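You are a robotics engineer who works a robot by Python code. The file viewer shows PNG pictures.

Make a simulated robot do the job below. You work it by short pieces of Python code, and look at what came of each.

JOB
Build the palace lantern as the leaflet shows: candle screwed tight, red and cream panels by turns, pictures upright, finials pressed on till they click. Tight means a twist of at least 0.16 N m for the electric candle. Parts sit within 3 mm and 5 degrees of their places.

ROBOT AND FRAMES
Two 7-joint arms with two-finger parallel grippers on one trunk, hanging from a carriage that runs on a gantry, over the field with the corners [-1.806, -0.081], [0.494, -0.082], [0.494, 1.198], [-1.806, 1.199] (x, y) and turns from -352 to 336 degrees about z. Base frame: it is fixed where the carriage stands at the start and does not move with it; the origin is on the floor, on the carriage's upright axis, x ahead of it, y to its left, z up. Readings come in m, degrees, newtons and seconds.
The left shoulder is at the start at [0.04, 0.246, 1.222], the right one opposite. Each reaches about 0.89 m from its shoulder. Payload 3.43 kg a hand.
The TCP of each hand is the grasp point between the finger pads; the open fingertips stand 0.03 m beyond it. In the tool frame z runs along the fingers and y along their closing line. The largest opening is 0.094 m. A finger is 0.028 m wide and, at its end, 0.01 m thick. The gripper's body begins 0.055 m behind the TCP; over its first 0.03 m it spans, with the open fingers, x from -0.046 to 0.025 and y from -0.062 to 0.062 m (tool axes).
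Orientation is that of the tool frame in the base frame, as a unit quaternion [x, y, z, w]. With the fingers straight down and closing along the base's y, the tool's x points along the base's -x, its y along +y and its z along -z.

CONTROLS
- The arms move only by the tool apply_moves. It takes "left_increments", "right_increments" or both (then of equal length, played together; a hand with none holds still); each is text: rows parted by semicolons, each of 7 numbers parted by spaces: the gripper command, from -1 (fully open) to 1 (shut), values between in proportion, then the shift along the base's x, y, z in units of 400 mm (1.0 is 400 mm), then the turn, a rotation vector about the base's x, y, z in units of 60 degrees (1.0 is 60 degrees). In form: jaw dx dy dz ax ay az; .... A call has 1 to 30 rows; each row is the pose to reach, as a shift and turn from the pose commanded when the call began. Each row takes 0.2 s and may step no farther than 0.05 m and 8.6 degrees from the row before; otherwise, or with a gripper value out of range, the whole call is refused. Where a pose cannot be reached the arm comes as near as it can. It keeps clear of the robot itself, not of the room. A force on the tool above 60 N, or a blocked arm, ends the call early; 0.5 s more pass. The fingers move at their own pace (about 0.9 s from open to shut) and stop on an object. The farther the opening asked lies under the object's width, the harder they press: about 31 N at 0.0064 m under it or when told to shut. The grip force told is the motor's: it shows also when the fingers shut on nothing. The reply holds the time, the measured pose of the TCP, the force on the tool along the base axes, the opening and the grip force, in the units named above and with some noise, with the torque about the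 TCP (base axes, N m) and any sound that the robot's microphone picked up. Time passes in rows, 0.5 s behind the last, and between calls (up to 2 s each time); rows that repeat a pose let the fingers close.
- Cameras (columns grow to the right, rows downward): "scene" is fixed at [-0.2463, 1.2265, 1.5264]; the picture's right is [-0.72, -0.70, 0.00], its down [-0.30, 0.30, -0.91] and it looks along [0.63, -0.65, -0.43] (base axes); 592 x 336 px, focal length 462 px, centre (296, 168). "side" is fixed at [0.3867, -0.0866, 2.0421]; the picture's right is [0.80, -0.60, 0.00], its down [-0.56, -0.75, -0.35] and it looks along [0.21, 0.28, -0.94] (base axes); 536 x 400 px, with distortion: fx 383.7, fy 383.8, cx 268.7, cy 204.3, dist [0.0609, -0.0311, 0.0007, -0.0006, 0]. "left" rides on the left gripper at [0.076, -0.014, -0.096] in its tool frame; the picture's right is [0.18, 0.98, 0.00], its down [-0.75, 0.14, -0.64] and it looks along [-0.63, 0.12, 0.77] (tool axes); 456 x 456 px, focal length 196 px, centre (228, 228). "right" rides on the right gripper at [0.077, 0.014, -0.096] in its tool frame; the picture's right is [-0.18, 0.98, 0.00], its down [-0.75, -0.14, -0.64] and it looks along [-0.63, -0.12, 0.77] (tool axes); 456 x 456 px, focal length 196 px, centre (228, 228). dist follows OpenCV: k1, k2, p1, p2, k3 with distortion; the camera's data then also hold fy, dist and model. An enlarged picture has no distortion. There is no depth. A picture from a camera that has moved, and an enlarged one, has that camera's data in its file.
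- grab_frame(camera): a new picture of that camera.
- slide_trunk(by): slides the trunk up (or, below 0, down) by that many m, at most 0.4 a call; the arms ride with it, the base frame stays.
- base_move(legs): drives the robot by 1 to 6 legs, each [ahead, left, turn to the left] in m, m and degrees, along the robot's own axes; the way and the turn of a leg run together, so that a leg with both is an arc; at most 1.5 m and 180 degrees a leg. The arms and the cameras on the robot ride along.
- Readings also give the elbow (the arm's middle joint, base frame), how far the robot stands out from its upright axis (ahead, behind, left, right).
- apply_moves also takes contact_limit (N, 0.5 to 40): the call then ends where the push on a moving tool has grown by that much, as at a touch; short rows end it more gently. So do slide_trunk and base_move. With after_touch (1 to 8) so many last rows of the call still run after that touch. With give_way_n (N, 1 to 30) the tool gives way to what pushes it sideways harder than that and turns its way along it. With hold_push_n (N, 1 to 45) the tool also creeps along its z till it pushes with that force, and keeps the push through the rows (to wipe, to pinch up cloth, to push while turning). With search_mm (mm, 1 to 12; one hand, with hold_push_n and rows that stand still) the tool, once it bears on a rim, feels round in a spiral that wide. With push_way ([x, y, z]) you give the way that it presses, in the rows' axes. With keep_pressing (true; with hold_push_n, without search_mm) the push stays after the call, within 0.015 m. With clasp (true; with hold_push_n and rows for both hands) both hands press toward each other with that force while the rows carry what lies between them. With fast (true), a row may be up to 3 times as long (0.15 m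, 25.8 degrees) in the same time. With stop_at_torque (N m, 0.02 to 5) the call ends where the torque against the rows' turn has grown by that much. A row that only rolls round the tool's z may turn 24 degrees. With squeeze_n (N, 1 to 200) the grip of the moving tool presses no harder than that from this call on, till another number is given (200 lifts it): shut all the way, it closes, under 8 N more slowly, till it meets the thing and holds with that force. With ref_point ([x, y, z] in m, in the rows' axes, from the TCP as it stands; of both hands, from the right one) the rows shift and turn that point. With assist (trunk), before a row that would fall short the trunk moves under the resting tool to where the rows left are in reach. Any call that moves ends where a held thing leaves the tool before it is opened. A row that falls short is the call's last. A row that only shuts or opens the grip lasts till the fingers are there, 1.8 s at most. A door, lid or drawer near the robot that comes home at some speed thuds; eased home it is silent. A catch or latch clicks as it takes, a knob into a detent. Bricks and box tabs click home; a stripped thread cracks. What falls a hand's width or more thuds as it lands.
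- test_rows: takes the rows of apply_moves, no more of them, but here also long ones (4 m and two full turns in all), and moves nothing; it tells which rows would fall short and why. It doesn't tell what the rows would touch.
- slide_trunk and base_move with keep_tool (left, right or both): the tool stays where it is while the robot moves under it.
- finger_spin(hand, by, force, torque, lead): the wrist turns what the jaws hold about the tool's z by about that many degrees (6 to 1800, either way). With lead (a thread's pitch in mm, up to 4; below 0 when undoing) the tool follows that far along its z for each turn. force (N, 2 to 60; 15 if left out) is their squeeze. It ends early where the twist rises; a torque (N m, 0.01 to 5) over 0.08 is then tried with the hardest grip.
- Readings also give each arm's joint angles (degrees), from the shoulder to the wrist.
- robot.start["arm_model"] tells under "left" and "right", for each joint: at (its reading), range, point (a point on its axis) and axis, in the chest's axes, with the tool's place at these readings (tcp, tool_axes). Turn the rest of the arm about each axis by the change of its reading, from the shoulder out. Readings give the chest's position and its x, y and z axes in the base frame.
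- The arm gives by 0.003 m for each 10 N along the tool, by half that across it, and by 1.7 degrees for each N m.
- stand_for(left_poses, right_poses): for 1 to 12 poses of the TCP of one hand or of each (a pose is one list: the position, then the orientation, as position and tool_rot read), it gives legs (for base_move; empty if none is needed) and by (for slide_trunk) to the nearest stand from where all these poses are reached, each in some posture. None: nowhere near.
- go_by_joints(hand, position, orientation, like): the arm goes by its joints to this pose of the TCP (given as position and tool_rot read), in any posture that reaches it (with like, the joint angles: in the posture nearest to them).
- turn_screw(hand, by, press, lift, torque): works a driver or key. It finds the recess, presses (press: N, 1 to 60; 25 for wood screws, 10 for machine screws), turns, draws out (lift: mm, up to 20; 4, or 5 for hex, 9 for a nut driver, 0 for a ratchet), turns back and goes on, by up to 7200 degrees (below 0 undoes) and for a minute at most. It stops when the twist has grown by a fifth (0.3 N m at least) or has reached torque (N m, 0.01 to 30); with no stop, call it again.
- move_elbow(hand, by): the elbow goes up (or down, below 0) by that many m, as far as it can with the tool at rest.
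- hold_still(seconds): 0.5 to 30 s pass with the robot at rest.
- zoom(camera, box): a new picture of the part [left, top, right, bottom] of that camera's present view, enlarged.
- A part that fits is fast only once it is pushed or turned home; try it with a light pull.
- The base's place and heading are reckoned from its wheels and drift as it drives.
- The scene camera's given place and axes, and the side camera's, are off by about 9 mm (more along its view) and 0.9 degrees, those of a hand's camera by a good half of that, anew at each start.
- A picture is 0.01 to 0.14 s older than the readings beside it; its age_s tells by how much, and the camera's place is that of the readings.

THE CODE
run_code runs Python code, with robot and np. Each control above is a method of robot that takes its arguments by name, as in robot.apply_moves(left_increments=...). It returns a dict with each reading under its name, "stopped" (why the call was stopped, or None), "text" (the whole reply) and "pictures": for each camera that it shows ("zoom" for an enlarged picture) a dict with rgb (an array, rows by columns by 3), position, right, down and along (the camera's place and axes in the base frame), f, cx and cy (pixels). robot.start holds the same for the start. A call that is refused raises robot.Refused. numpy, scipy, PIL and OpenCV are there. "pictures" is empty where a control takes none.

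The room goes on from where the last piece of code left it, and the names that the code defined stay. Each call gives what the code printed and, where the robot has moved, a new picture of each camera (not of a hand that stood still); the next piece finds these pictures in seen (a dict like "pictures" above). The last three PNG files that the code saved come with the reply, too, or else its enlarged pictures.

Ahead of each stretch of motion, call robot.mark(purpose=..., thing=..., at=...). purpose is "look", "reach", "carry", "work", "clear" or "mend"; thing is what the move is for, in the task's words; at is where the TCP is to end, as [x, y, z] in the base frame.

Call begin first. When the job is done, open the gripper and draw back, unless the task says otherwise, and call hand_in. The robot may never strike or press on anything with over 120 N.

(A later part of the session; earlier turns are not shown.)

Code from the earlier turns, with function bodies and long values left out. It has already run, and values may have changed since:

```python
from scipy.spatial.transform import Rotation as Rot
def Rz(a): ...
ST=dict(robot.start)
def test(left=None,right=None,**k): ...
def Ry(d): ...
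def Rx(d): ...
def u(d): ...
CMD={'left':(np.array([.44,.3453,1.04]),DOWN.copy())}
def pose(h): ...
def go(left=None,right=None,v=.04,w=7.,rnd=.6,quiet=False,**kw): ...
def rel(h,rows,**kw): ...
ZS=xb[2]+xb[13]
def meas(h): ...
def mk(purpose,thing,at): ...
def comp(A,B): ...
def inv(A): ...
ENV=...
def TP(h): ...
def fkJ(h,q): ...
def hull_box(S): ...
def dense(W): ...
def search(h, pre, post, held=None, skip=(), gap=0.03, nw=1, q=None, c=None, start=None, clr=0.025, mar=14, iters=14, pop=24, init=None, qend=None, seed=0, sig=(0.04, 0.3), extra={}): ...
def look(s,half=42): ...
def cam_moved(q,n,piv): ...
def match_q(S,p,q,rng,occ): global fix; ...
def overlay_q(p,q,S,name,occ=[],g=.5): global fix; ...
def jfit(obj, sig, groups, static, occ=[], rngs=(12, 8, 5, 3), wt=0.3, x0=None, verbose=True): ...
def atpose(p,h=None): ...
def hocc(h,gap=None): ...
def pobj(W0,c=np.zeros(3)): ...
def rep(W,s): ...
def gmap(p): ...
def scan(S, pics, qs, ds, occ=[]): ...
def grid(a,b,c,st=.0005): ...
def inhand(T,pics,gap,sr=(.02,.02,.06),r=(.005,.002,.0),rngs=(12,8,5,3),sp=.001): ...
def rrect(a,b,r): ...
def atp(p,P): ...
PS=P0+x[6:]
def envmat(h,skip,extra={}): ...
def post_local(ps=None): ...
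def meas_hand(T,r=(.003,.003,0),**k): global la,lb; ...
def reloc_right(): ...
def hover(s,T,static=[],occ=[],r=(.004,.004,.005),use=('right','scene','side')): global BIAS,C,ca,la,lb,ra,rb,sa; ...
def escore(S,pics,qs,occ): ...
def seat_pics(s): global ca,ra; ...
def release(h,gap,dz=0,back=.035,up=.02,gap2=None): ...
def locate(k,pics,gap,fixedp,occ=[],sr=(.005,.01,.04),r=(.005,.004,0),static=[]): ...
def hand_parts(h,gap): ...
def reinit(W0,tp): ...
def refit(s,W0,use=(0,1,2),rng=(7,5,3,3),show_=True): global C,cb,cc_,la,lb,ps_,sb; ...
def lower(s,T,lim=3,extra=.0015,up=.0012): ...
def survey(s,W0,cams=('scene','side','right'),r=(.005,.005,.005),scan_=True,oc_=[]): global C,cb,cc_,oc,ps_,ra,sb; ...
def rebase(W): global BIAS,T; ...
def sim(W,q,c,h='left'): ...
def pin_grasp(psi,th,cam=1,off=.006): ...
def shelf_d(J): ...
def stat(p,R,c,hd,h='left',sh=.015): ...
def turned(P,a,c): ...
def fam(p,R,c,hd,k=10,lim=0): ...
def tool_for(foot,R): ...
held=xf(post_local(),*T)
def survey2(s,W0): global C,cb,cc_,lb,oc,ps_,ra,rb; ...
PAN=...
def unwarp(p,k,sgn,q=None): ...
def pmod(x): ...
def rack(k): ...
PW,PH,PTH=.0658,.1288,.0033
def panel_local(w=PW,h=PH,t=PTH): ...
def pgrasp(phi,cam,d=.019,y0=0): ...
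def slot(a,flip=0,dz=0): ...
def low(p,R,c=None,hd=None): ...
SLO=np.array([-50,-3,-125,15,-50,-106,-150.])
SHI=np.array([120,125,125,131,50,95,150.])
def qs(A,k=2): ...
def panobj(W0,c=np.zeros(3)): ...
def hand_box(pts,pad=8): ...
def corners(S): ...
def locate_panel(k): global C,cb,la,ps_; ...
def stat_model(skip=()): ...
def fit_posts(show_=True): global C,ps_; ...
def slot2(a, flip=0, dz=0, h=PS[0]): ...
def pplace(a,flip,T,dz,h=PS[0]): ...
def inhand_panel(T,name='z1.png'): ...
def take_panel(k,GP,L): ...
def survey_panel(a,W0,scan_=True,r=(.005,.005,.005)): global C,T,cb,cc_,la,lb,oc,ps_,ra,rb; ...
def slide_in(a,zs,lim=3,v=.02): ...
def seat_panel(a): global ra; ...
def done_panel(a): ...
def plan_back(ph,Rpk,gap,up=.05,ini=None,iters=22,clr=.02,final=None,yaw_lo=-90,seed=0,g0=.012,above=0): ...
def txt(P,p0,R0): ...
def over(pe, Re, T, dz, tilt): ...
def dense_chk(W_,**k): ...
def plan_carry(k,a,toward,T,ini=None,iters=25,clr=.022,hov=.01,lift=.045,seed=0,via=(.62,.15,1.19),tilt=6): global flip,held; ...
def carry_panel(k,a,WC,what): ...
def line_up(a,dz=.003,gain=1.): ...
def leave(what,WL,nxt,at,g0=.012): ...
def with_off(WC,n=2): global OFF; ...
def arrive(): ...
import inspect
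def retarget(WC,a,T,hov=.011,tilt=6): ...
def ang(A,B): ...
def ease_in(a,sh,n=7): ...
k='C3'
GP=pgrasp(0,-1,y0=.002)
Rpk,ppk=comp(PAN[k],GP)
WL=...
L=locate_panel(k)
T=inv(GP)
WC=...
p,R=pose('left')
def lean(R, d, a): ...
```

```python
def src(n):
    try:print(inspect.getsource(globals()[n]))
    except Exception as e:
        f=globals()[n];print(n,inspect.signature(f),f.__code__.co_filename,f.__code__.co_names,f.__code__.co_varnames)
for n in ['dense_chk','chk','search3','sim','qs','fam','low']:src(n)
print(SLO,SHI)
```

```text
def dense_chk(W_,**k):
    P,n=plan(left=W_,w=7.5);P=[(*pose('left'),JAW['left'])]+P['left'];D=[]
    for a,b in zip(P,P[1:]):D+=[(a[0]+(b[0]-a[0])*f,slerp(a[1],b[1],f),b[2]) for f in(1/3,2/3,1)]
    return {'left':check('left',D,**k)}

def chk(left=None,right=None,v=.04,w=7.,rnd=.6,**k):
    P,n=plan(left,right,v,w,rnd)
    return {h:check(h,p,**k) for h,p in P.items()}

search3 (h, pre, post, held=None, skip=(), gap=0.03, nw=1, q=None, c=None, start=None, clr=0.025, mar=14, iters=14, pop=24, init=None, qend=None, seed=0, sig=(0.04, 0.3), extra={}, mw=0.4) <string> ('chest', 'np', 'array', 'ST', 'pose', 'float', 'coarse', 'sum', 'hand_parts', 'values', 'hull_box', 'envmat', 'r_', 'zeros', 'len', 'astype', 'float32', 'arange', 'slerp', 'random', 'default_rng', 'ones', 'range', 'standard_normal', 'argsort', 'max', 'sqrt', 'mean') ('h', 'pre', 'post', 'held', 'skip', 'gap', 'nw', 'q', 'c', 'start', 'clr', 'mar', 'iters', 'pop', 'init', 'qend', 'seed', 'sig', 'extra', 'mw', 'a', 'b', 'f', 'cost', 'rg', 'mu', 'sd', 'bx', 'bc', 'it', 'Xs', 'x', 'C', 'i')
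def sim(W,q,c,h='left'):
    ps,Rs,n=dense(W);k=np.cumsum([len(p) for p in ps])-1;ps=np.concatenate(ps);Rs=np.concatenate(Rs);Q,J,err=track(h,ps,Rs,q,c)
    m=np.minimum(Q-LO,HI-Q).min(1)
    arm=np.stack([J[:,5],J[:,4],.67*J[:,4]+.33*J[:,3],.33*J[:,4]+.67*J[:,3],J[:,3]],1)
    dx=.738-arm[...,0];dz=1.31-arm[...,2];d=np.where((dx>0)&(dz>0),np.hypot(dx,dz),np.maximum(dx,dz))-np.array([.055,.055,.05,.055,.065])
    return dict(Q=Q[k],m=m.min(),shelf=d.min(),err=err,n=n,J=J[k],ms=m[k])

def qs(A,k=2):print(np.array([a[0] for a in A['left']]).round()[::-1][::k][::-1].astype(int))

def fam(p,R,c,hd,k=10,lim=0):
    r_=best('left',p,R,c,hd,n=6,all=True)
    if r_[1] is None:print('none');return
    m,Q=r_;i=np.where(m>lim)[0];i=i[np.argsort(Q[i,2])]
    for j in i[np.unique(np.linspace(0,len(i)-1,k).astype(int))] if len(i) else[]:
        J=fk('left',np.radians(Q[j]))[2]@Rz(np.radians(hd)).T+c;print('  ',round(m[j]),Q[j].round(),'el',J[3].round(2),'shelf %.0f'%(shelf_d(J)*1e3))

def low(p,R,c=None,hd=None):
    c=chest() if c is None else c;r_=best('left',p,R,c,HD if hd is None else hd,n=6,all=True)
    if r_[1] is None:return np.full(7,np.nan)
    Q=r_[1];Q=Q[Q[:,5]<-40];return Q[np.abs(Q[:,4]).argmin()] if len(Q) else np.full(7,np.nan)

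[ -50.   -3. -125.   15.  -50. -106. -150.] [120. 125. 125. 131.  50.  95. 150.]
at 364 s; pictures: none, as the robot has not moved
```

```python
import time;t0=time.time()
best_=[]
for sd in (1,2):
    ini=[(np.array([.68,.55,1.052]),lean(Rz(np.radians(-8))@R,300,12)),(np.array([.60,.38,1.085]),lean(Rz(np.radians(-15))@R,300,14)),(np.array([.63,.12,1.18]),lean(Rz(np.radians(-15))@R,150,12))]
    W2=search3('left',[WC[0]],WC[-2:],held=held,gap=.004,init=ini,nw=3,iters=36,pop=30,sig=(.02,.12),clr=.028,skip=(k,'k'+k),seed=sd)
    A=dense_chk(W2,held=held,lim=.026,skip=(k,'k'+k));qs(A,7);best_.append(W2)
    for w_ in W2:print(w_[0].round(3),w_[1][:,2].round(2),w_[1][:,0].round(2))
    print(time.time()-t0)
```

```text
cost 48.0 rows 24 len 0.87 clear 19 arm 23 margin 7 err 0.008 [   9.   -2.  -43.  100.   16. -108.  126.]
left n 78 ik err 0.0001 min margin 7 q end [   9.   -2.  -42.  100.   14. -108.  127.] el [0.48 0.26 1.29]
   clear: held-tray 4.5@0, held-Sc 6.6@77, held-Sb 6.7@75, held-table 7.8@0, held-rim 13.4@0, held-W43 13.4@77, held-W283 13.4@77, fore-shelf 14.6@8, held-kC2 16.6@9, wrist-shelf 18.4@8, held-kR2 21.4@11, held-kR3 25.7@7
[[   7   19   71   57    4  -77   40]
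 [   1   15   61   69    8  -85   44]
 [ -12   17   39   79   17  -95   57]
 [ -21   21   21   89   21 -103   67]
 [ -29   23    7  103   21 -103   75]
 [ -30   30  -12  112   20 -102   88]
 [ -25   33  -25  119   19 -104  100]
 [ -19   32  -33  126   18 -103  111]
 [  -9   31  -43  129   16 -102  125]
 [   3   27  -52  128   12 -101  140]
 [   5    6  -45  114   14 -107  130]
 [   9   -2  -42  100   14 -108  127]]
[0.762 0.677 1.035] [ 0. -0. -1.] [ 0. -1.  0.]
[0.689 0.597 1.062] [-0.43  0.38 -0.82] [-0.13 -0.93 -0.36]
[0.608 0.357 1.072] [-0.05  0.5  -0.86] [-0.57 -0.73 -0.39]
[0.616 0.052 1.215] [ 0.32 -0.11 -0.94] [-0.33 -0.94 -0.  ]
[ 0.62  -0.044  1.214] [ 0.05 -0.09 -0.99] [-0.29 -0.95  0.07]
[ 0.627 -0.057  1.18 ] [ 0.  0. -1.] [-0.29 -0.96  0.  ]
49.65495777130127
cost 46.7 rows 26 len 0.87 clear 26 arm 23 margin 6 err 0.007 [  10.   -1.  -45.   99.   22. -109.  122.]
left n 84 ik err 0.0002 min margin 6 q end [  10.   -1.  -45.  100.   21. -109.  123.] el [0.49 0.26 1.29]
   clear: held-tray 4.5@0, held-Sc 6.6@83, held-Sb 6.7@81, held-table 7.8@0, held-rim 13.0@3, held-W43 13.4@83, held-W283 13.4@83, fore-shelf 14.5@8, wrist-shelf 18.4@8, held-kC2 25.4@13
[[   3   16   64   67    7  -81   43]
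 [  -8   18   40   76   20  -84   55]
 [ -15   30   12   78   31  -94   71]
 [ -23   35   -2   92   35 -100   78]
 [ -28   41  -16  107   36 -102   88]
 [ -23   48  -35  117   31 -105  104]
 [ -16   47  -41  124   29 -104  113]
 [  -8   44  -47  129   25 -102  124]
 [   3   40  -55  130   20  -99  137]
 [   9   29  -56  126   19  -99  140]
 [   8    7  -47  113   21 -107  126]
 [  10   -1  -45  100   21 -109  123]]
[0.762 0.677 1.035] [ 0. -0. -1.] [ 0. -1.  0.]
[0.745 0.6   1.068] [-0.27  0.62 -0.74] [-0.12 -0.78 -0.61]
[0.615 0.388 1.094] [ 0.05  0.59 -0.8 ] [-0.46 -0.7  -0.55]
[0.658 0.084 1.214] [ 0.44 -0.08 -0.9 ] [-0.28 -0.96 -0.05]
[ 0.62  -0.044  1.214] [ 0.05 -0.09 -0.99] [-0.29 -0.95  0.07]
[ 0.627 -0.057  1.18 ] [ 0.  0. -1.] [-0.29 -0.96  0.  ]
98.03740072250366
at 364 s; pictures: none, as the robot has not moved
```

```python
for dp,ry,rx in [([-.01,0,0],-3,0),([-.015,0,-.003],0,0),([-.01,.01,-.005],-4,0),([-.02,0,-.003],-3,3),([-.02,.0,-.006],-6,3)]:
    W2=[WC[0],(WC[1][0]+dp,Rx(rx)@Ry(ry)@WC[1][1])]+WC[2:];print(W2[1][0].round(3),W2[1][1][:,2].round(2))
    A=dense_chk(W2,held=held,lim=.022,skip=(k,'k'+k));Q=np.array([a[0] for a in A['left']]);print('   q2 min',Q[:,1].min().round(),'q4 max',Q[:,3].max().round())
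```

```text
[0.601 0.477 1.072] [-0.27  0.37 -0.89]
left n 72 ik err 0.0001 min margin 7 q end [   8.   -3.  -40.  100.    9. -108.  130.] el [0.47 0.26 1.29]
   clear: held-tray 4.6@0, held-Sc 6.6@71, held-Sb 6.7@69, held-table 7.9@0, held-rim 13.4@0, wrist-shelf 13.4@21, held-W43 13.4@71, held-W283 13.4@71, held-kR2 15.0@8, held-kR3 15.7@6, fore-shelf 16.2@5, held-kC2 16.3@8
   q2 min -3.0 q4 max 131.0
[0.596 0.477 1.069] [-0.31  0.37 -0.88]
left n 72 ik err 0.0001 min margin 7 q end [   8.   -3.  -40.  100.    8. -108.  130.] el [0.47 0.26 1.29]
   clear: held-tray 4.6@0, held-Sc 6.6@71, held-Sb 6.7@69, held-table 7.9@0, held-rim 13.4@0, held-W43 13.4@71, held-W283 13.4@71, held-kR2 14.3@8, held-kR3 15.7@6, held-kC2 15.7@8, fore-shelf 16.2@5, wrist-shelf 18.0@18
   q2 min -3.0 q4 max 131.0
[0.601 0.487 1.067] [-0.25  0.37 -0.89]
left n 72 ik err 0.0001 min margin 7 q end [   8.   -3.  -40.  100.   10. -108.  129.] el [0.47 0.26 1.29]
   clear: held-tray 4.6@0, held-Sc 6.6@71, held-Sb 6.7@69, held-table 7.9@0, held-rim 13.4@0, held-W43 13.4@71, held-W283 13.4@71, held-kR2 14.2@8, held-kC2 15.5@8, held-kR3 16.2@6, fore-shelf 16.3@5, wrist-shelf 17.3@20
   q2 min -3.0 q4 max 131.0
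[0.591 0.477 1.069] [-0.27  0.42 -0.87]
left n 75 ik err 0.0001 min margin 7 q end [   8.   -3.  -40.  100.   10. -108.  129.] el [0.47 0.26 1.29]
   clear: held-tray 4.4@0, held-Sc 6.6@74, held-Sb 6.7@72, held-table 7.7@0, held-rim 13.4@0, held-W43 13.4@74, held-W283 13.4@74, held-kR2 14.7@8, held-kC2 15.8@8, fore-shelf 16.7@5, held-kR3 17.6@6, wrist-shelf 18.4@11
   q2 min -3.0 q4 max 131.0
[0.591 0.477 1.066] [-0.22  0.42 -0.88]
left n 75 ik err 0.0001 min margin 7 q end [   8.   -2.  -41.  100.   12. -108.  128.] el [0.48 0.26 1.29]
   clear: held-tray 4.4@0, held-Sc 6.6@74, held-Sb 6.7@72, held-table 7.7@0, held-rim 13.4@0, held-W43 13.4@74, held-W283 13.4@74, held-kR2 14.1@9, held-kC2 16.1@9, fore-shelf 16.8@5, held-kR3 17.7@6, wrist-shelf 19.2@10, held-kR1 21.7@14
   q2 min -2.0 q4 max 131.0
at 364 s; pictures: none, as the robot has not moved
```

```python
WC=[WC[0],(WC[1][0]+[-.02,0,-.005],Rx(3)@Ry(-6)@WC[1][1])]+WC[2:]
d=[-.0015,0,0]
r=rel('left',[(None,d),(1,d)],squeeze_n=34);assert .0015<ST['left_finger_gap']<.0045
CMD['left']=(CMD['left'][0]-d,CMD['left'][1])
T=(T[0],T[1]+[.0005,0,.001])
WC=with_off(retarget(WC,343,T));test(left=WC,w=7.5)
ENV.pop(k);mk('carry','cream panel',pplace(343,flip,T,0)[0]);r=go(left=WC,w=7.5)
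W=survey_panel(343,arrive())
```

```text
left [0.7608 0.68   1.0048] F [0.9, 0.0, 0.5] T [-0.02, -0.03, -0.01] gap 0.003 g 31.1 q [7.1, 19.2, 71.3, 55.5, 3.1, -75.9, 39.8] el [0.5276, 0.4271, 1.3136]
  | left joints allow a turn about the tool's z of: [360.0, -240.0]
OFF [ 1.4983 -5.6385 -3.0265]
25 rows: every row is in reach
left [ 0.6278 -0.0589  1.1771] F [0.1, -1.0, 0.8] T [0.01, -0.01, 0.0] gap 0.003 g 30.8 q [7.9, -3.0, -40.3, 99.6, 9.7, -107.8, 129.1] el [0.4723, 0.259, 1.2902]
  | left joints allow a turn about the tool's z of: [70.0, -70.0]
  left err mm [-2.7  5.2  0.1] deg [ 0.02  0.16 -0.21]
scan [-0.  -4.   0.5]
left scan [ 0.4  0.4 -0. ]
scene/o n180 m0.5 scene/s n846 m1.0 scene/o n150 m0.6 scene/s n1112 m1.1 right/o n201 m0.5 right/s n1034 m1.0 left/o n190 m0.8 left/s n974 m1.0 left/o n240 m0.7 left/s n1175 m0.9
  sd [0.0503 0.0953 0.0883 1.2167 0.6368 1.352 ]
bottom edge vs groove mouth (across,along,up) mm [ 0.8389 -3.6084  9.0601] rot [-0.0955  0.1153  0.103 ]
left true-reading [ 1.7534 -3.0317  1.5603] [-0.0076  0.0203 -0.1671]
at 370 s; pictures: scene, left, side, z1.png, z2.png, z3.png
```

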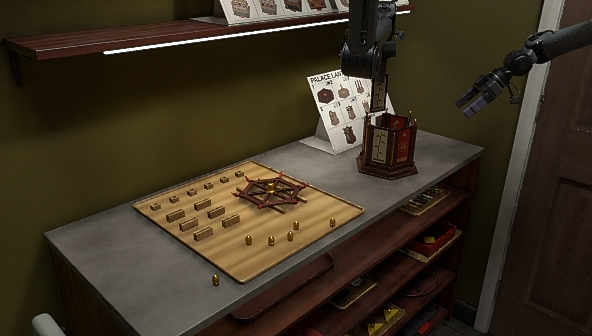

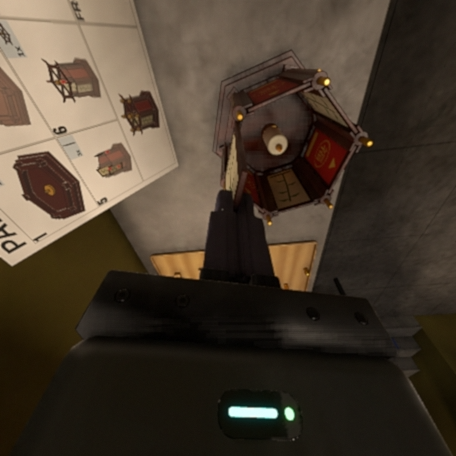

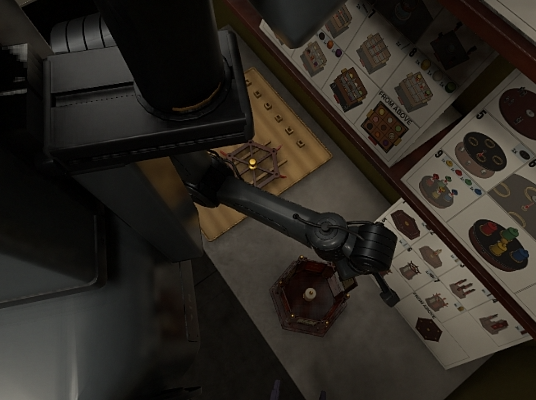

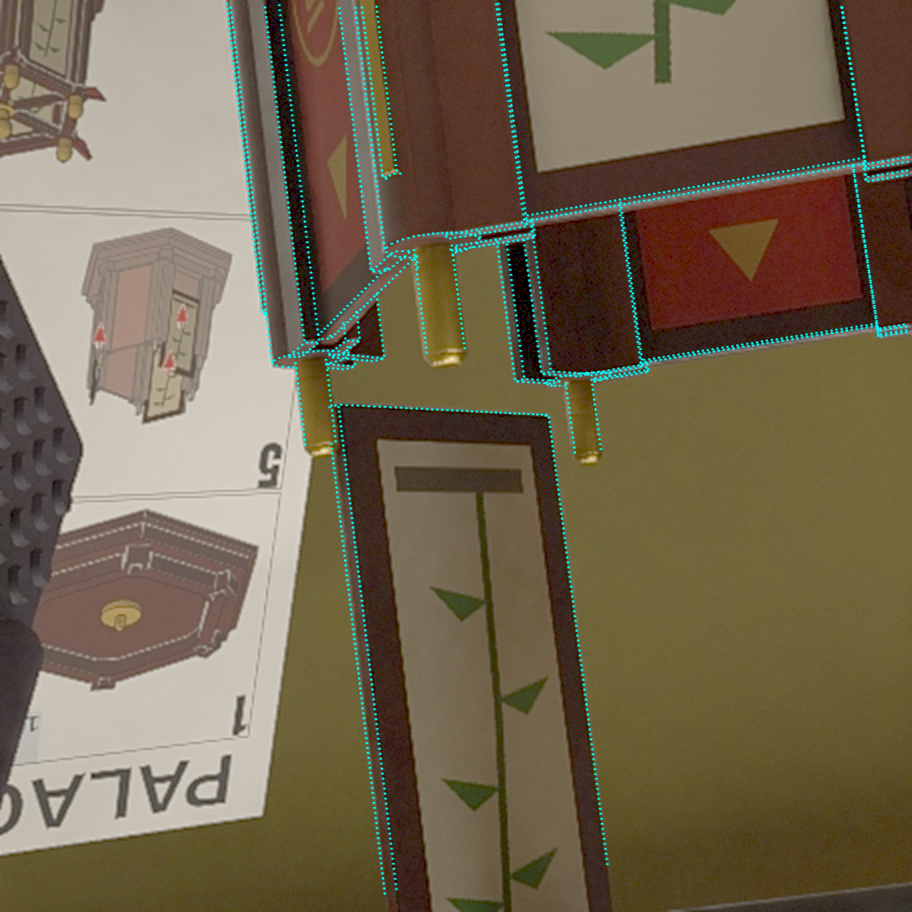

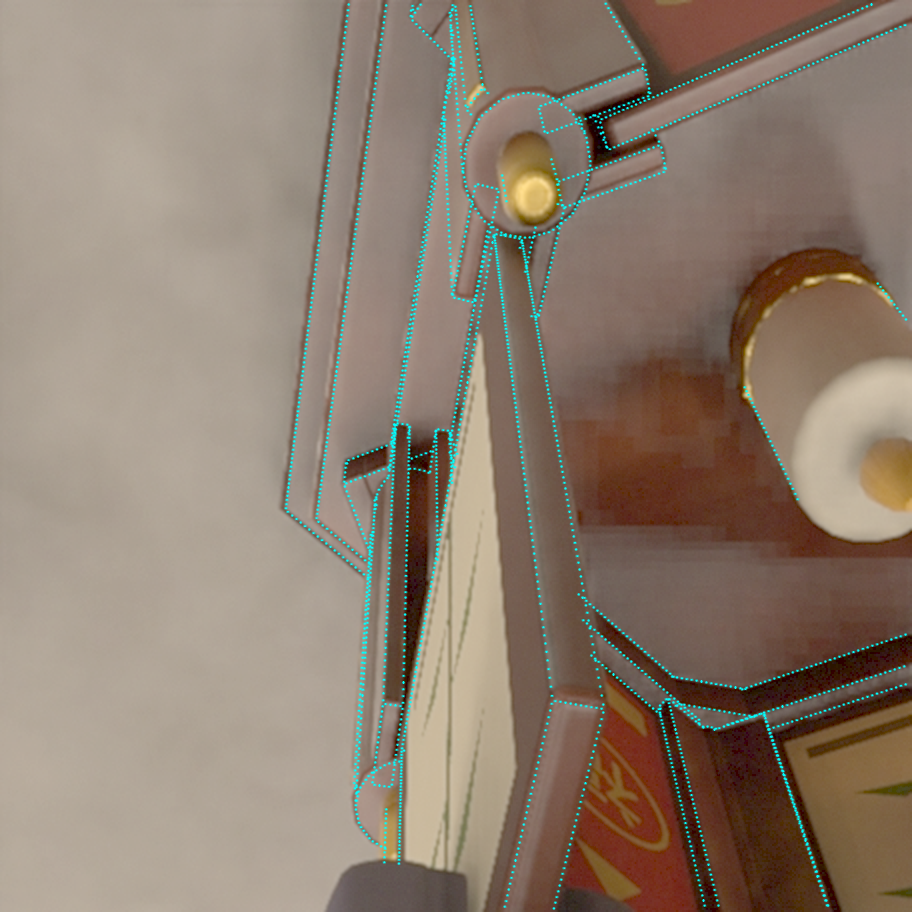

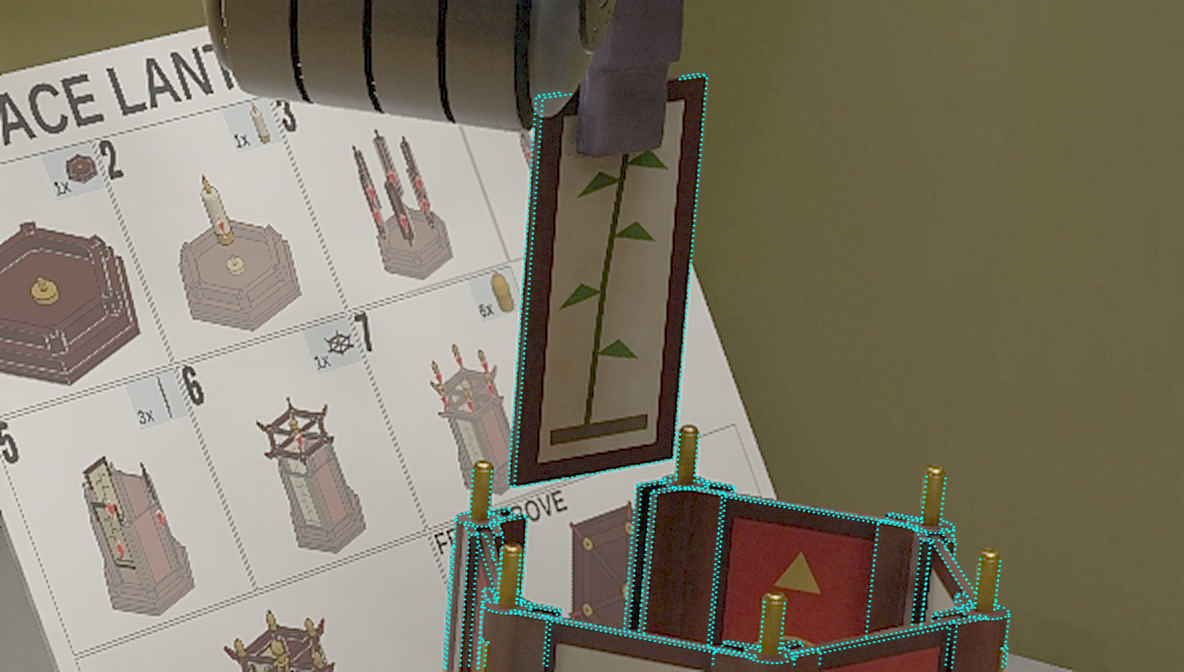

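```python
W=line_up(343,.0028,.85)
```

```text
left [ 0.6268 -0.0561  1.1728] F [0.3, -0.7, -0.1] T [0.03, -0.01, 0.01] gap 0.003 g 31.1 q [7.2, -2.5, -40.2, 99.7, 9.8, -107.0, 128.9] el [0.469, 0.2621, 1.287]
  | left joints allow a turn about the tool's z of: [80.0, -70.0]
  left err mm [-2.7  2.8  0.4] deg [-0.14  0.05  0.36]
scan [-1.   0.   1.5]
left scan [-0.2 -0.2 -0. ]
scene/o n183 m0.4 scene/s n850 m1.0 scene/o n166 m0.7 scene/s n1119 m1.2 right/o n217 m0.6 right/s n1032 m1.0 left/o n172 m1.0 left/s n966 m1.0 left/o n237 m0.6 left/s n1144 m1.0
  sd [0.0502 0.0933 0.0905 1.2028 0.6489 1.3694]
bottom edge vs groove mouth (across,along,up) mm [-0.8957 -0.7615  3.8418] rot [-0.3003  0.0678  0.2074]
left true-reading [ 2.0043 -2.1859  0.8732] [-0.0636  0.0732 -0.2824]
at 371 s; pictures: scene, left, side, z1.png, z2.png, z3.png
```

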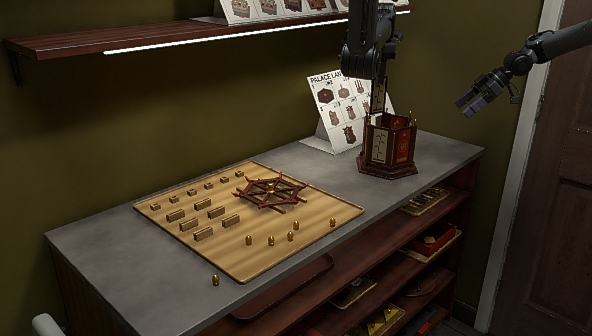

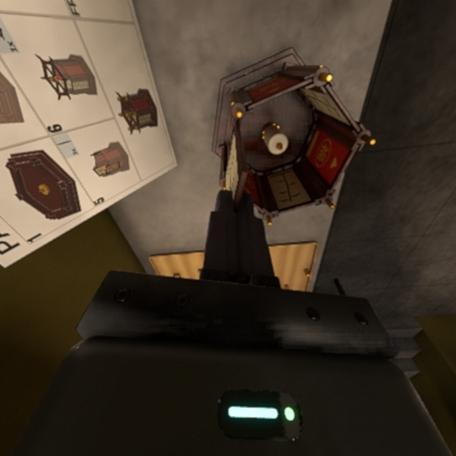

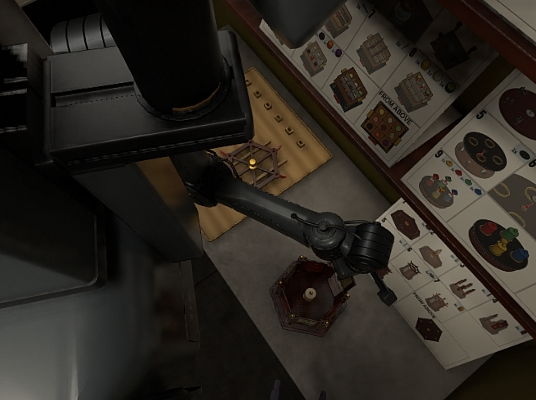

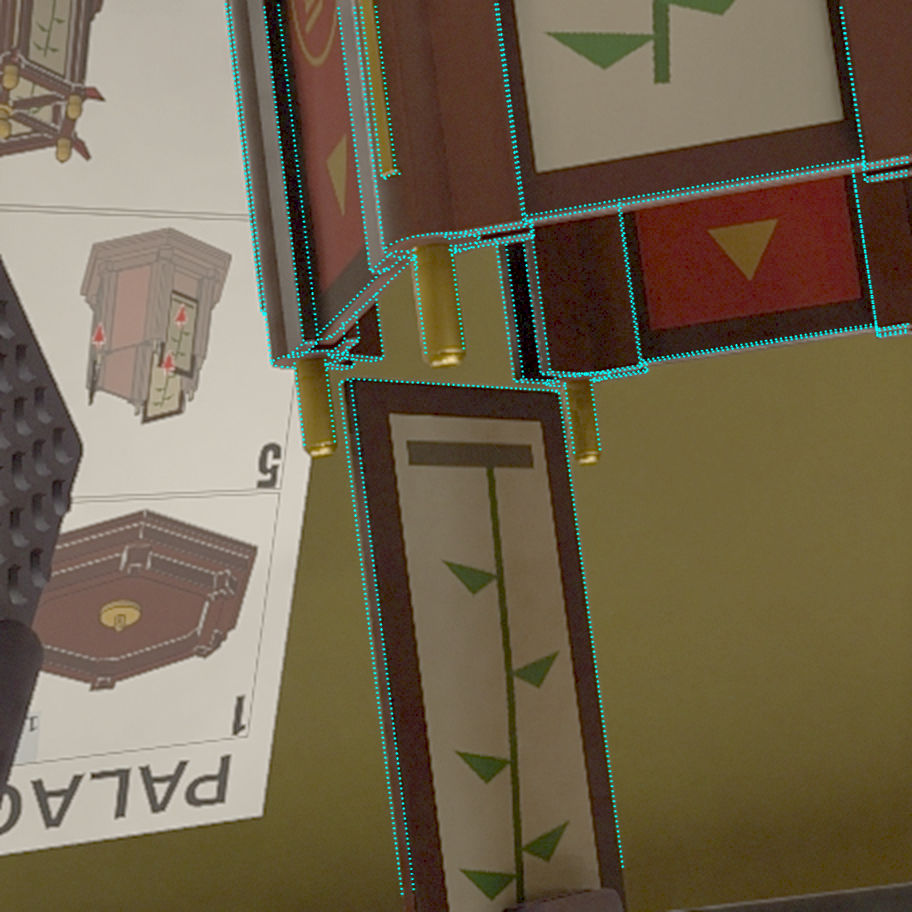

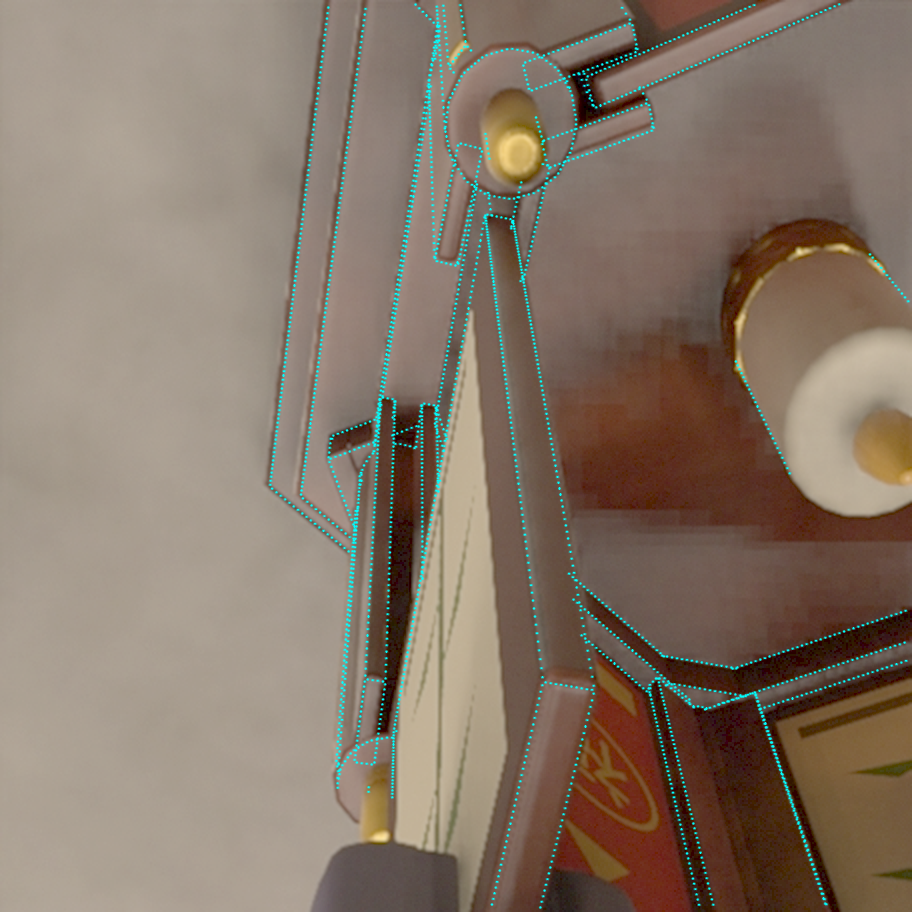

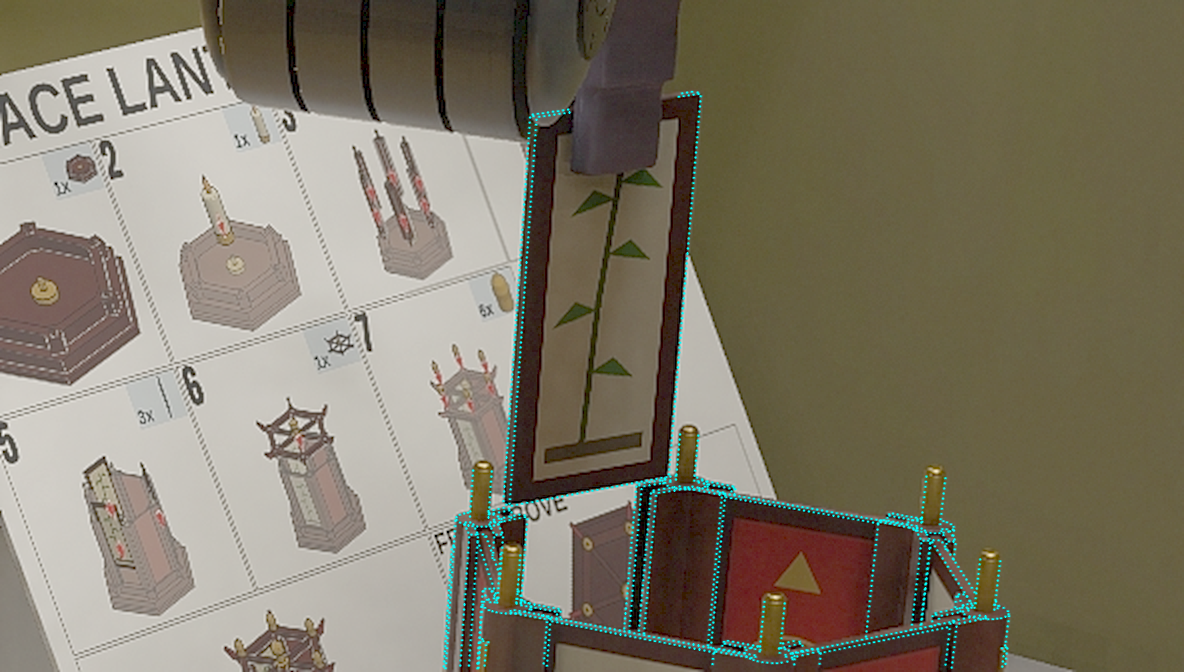

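```python
Rs,ts=slot2(343,flip,PS[0])
r=rel('left',[(None,Rs@[.0008,.0004,-.0016])])
W=survey_panel(343,comp(TP('left'),T),r=(.003,)*3)
```

```text
left [ 0.6275 -0.0565  1.1716] F [0.3, 0.4, -0.5] T [0.02, 0.02, 0.01] gap 0.003 g 31.1 q [7.3, -2.6, -40.1, 99.4, 9.8, -106.9, 128.9] el [0.4721, 0.2613, 1.2891]
  | left joints allow a turn about the tool's z of: [80.0, -70.0]
scan [ 0.  -0.5  0.5]
left scan [ 0.1 -0.2 -0. ]
scene/o n181 m0.4 scene/s n847 m0.9 scene/o n164 m0.7 scene/s n1116 m1.1 right/o n215 m0.6 right/s n1037 m1.0 left/o n174 m1.0 left/s n949 m0.9 left/o n233 m0.8 left/s n1139 m0.9
  sd [0.0506 0.0967 0.0915 1.2369 0.669  1.3563]
bottom edge vs groove mouth (across,along,up) mm [-0.0768 -1.0154  2.7082] rot [-0.2739  0.1227  0.3622]
left true-reading [ 2.266  -2.2941  0.7301] [-0.0758  0.1184 -0.3764]
at 371 s; pictures: scene, side, z1.png, z2.png, z3.png
```

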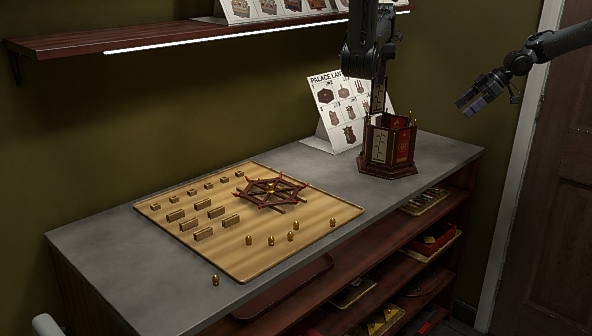

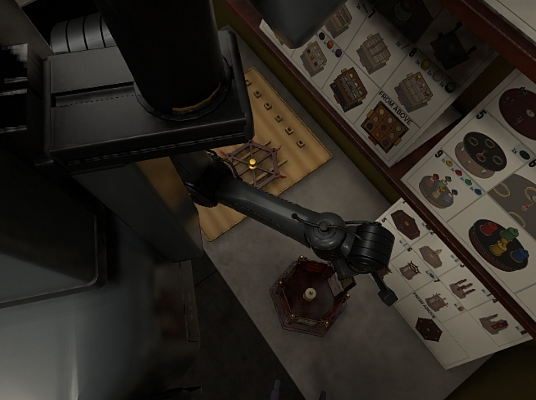

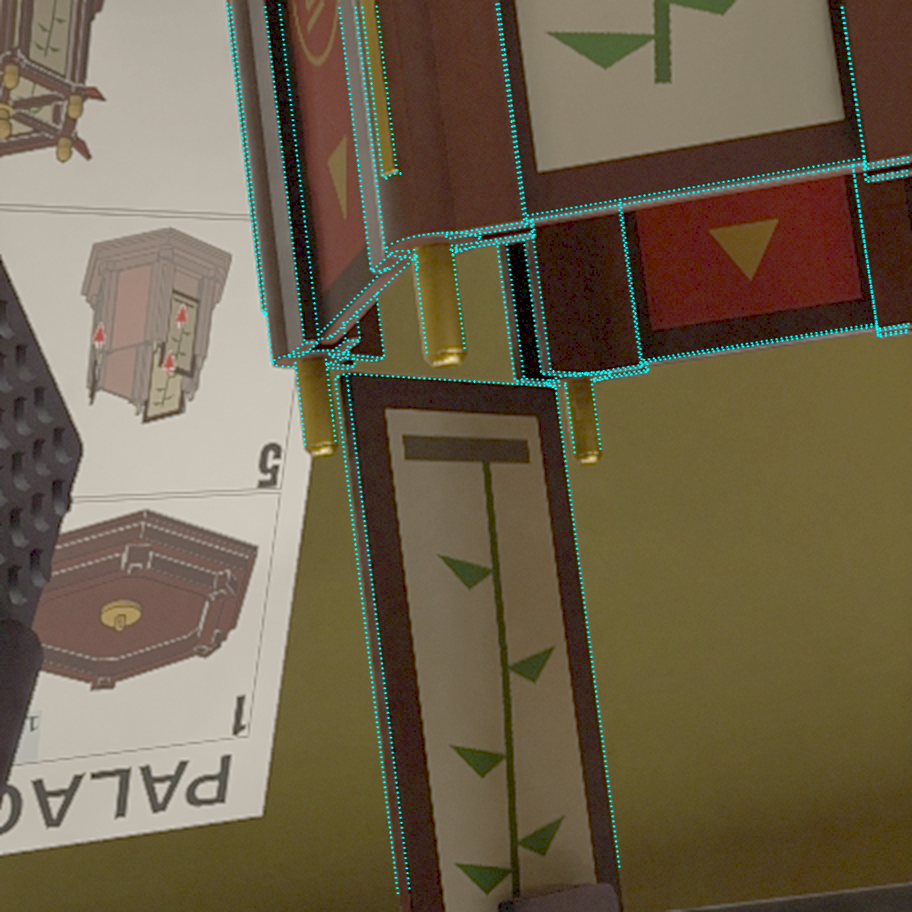

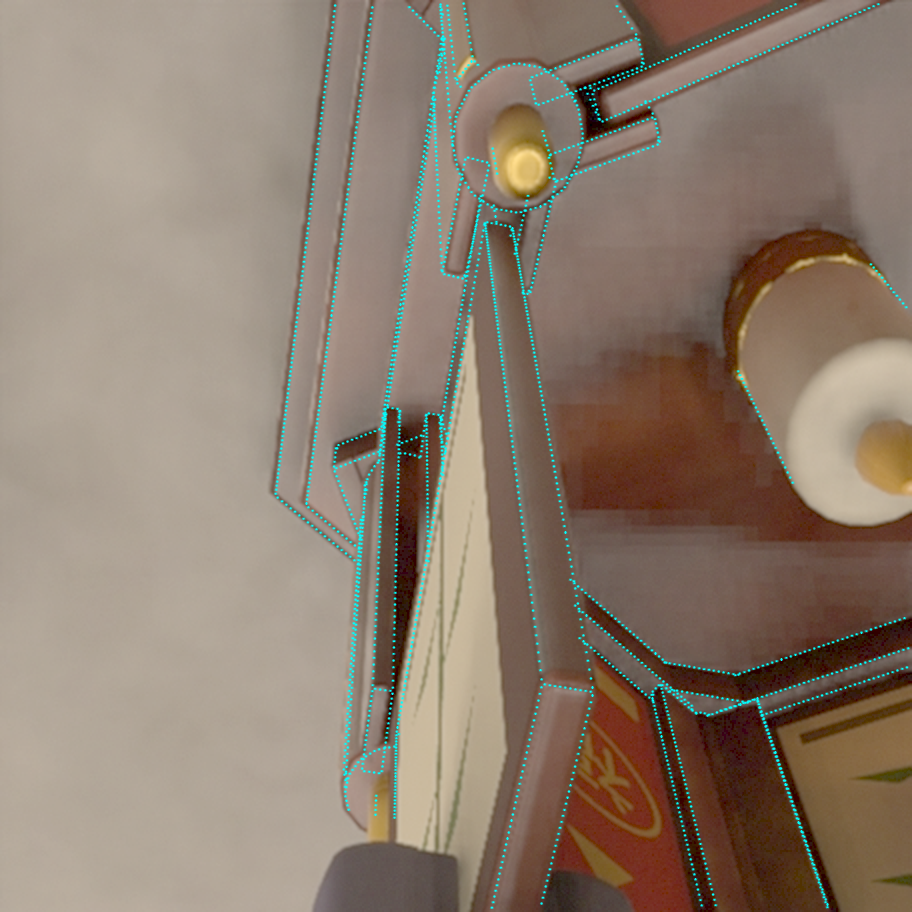

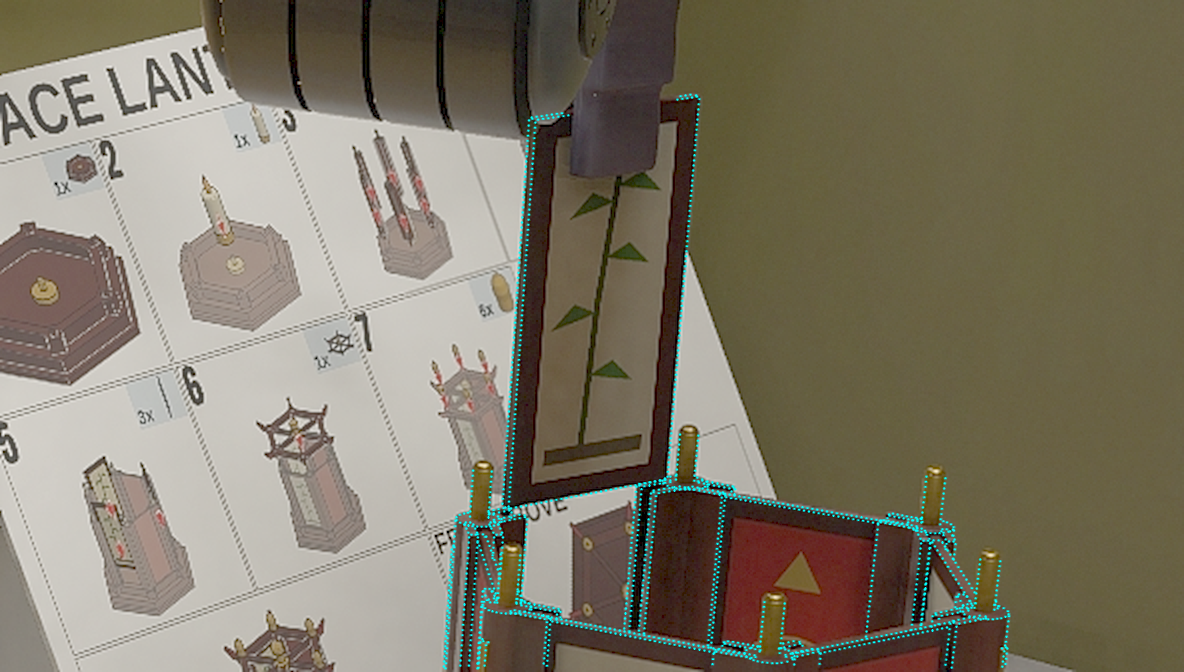

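```python
m0=meas('left')[0];c0=pose('left')
r=rel('left',[(None,Rs@[0,min(.0008,z_*.03),-z_]) for z_ in (.002,.004,.006,.015,.035,.055,.065)],contact_limit=3)
d=meas('left')[0]-m0;print(d*1000)
if r['stopped']:CMD['left']=(c0[0]+[0,0,d[2]],c0[1])
W=survey_panel(343,comp(TP('left'),T),r=(.003,)*3)
```

```text
left [ 0.629  -0.0543  1.1083] F [0.9, 0.7, -0.6] T [-0.01, -0.01, -0.01] gap 0.003 g 31.2 q [5.1, -2.8, -39.1, 91.0, 10.4, -96.8, 127.0] el [0.4575, 0.2663, 1.2854]
  | left joints allow a turn about the tool's z of: [140.0, -100.0]
[  1.5   2.2 -63.3]
scan [0.5 1.5 1. ]
left scan [-0.2  0.1 -0. ]
scene/o n90 m0.4 scene/s n803 m1.0 scene/o n124 m0.7 scene/s n1013 m1.3 right/o n125 m0.8 right/s n971 m1.0 left/o n114 m1.1 left/s n998 m0.9 left/o n150 m1.0 left/s n1070 m0.9
  sd [0.0942 0.2465 0.1925 2.4247 0.9656 1.7269]
bottom edge vs groove mouth (across,along,up) mm [ -0.2692   0.6649 -61.0868] rot [-0.4737  0.1091  0.4939]
left true-reading [ 1.2499 -2.1696 -0.1072] [-0.1407  0.1484 -0.4413]
at 375 s; pictures: scene, left, side, z1.png, z2.png, z3.png
```

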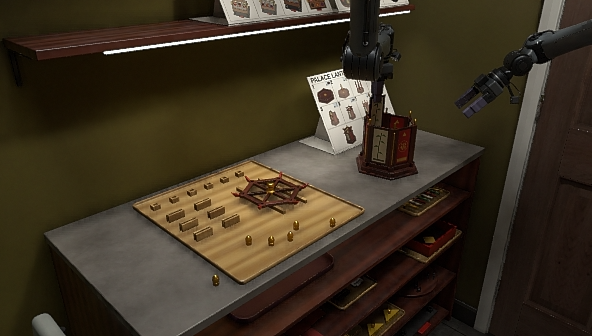

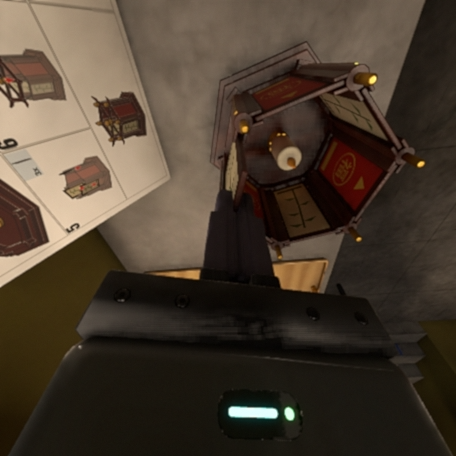

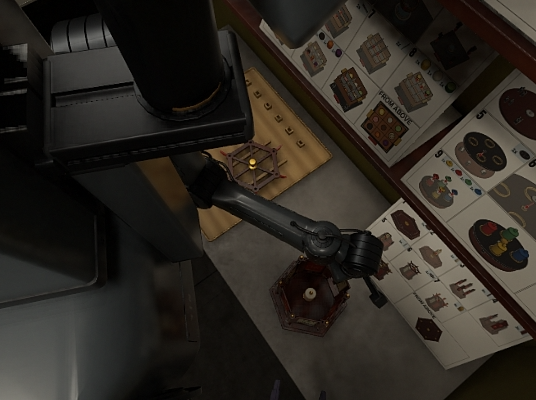

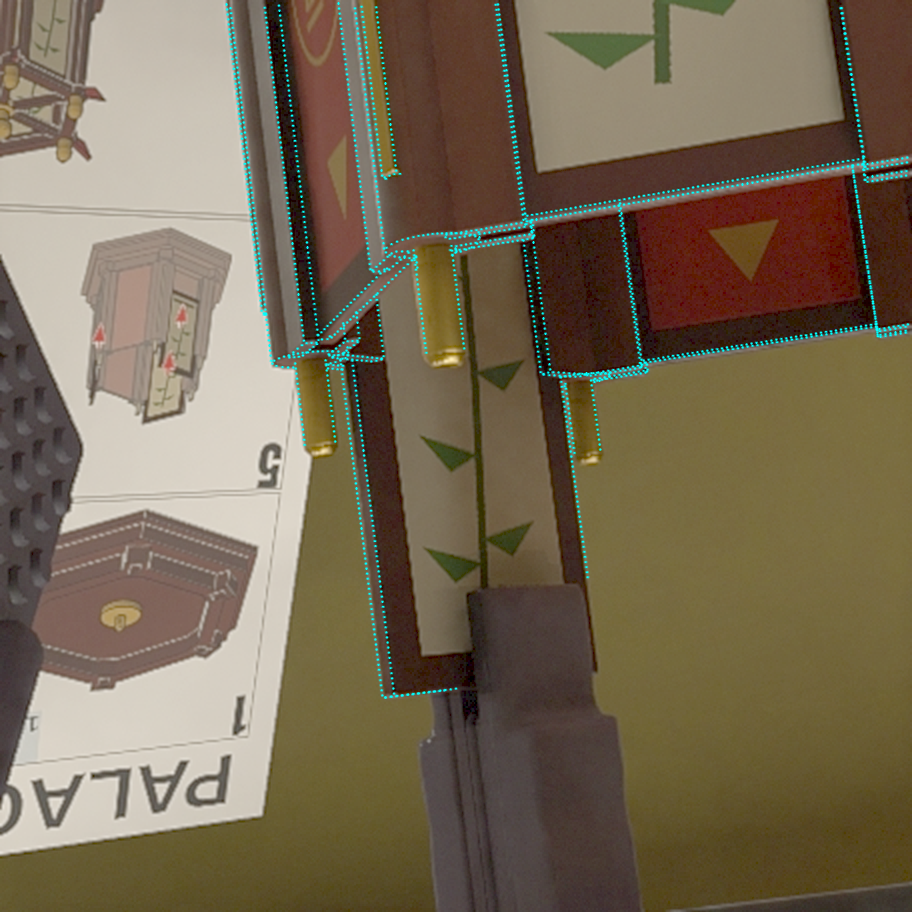

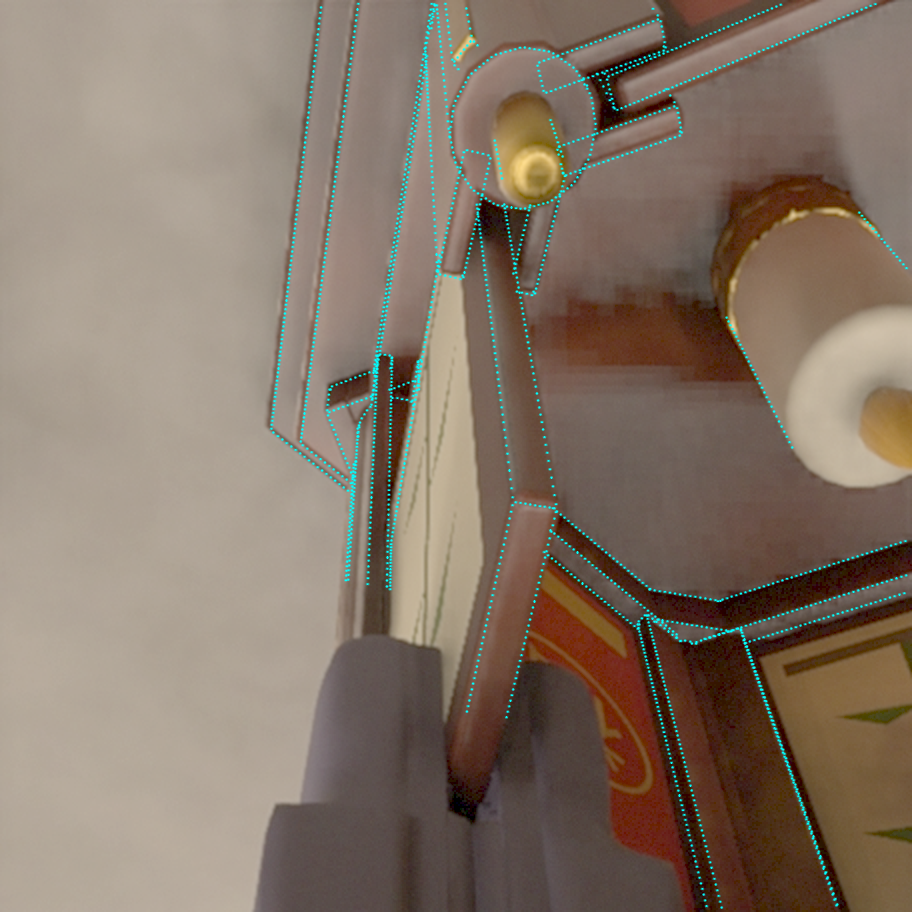

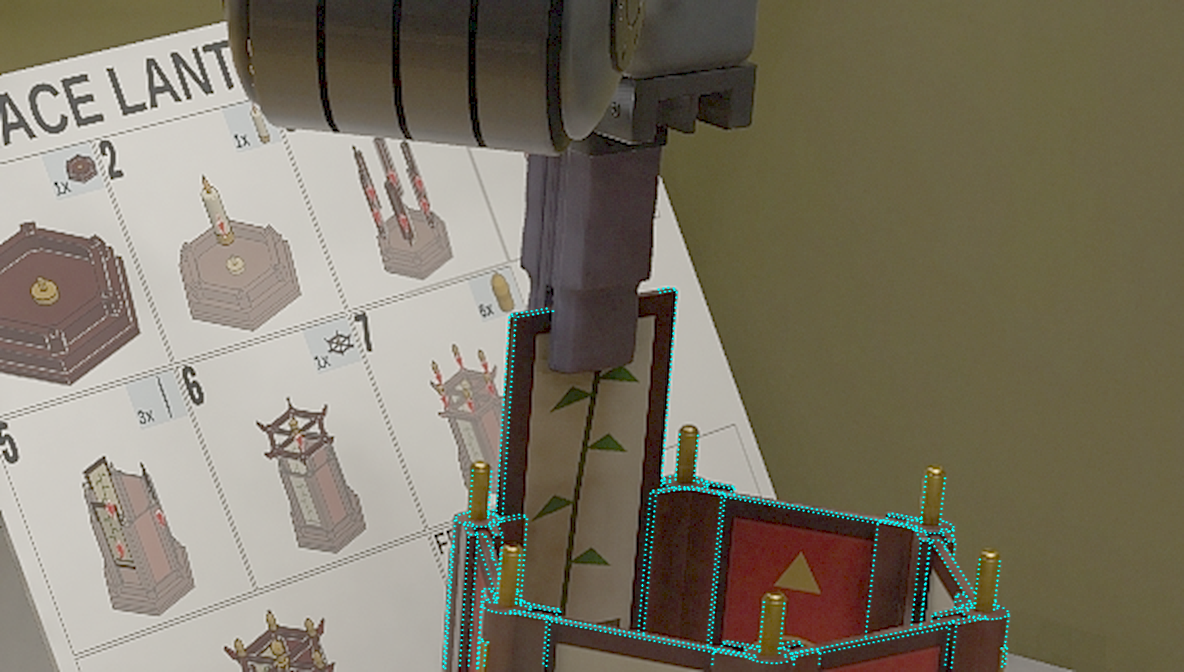

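```python
o=Rs@[0,-.0008,0];m0=meas('left')[0];c0=pose('left');h0=W[1][2]-ZS;print(h0)
r=rel('left',[(None,o*min(1,z_/.03)+[0,0,-z_]) for z_ in (.02,.04,h0-.008,h0-.004,h0-.001,h0+.002)],contact_limit=3.5)
d=meas('left')[0]-m0;print(d*1000)
if r['stopped']:CMD['left']=(c0[0]+o+[0,0,d[2]],c0[1])
seat_panel(343);print('foot height over sill mm',(comp(TP('left'),T)[1][2]-ZS)*1000)
```

```text
0.06952152678769163
STOPPED stopped in row 6 (left hand): the force on the tool changed by as much as was asked; the commanded pose now lies on the row's line, as far along as the tool got
left [ 0.6292 -0.057   1.039 ] F [-1.1, 0.2, -0.1] T [0.0, 0.04, -0.01] gap 0.003 g 31.1 q [4.9, -5.0, -37.3, 78.8, 10.6, -85.6, 125.2] el [0.4527, 0.2539, 1.2878]
  | left joints allow a turn about the tool's z of: [360.0, -60.0]
  | stopped in row 6 (left hand): the force on the tool changed by as much as was asked; the commanded pose now lies on the row's line, as far along as the tool got
[  0.2  -2.7 -69.3]
foot height over sill mm 0.221526787691384
at 378 s; pictures: scene, left, side, z1.png, z2.png
```

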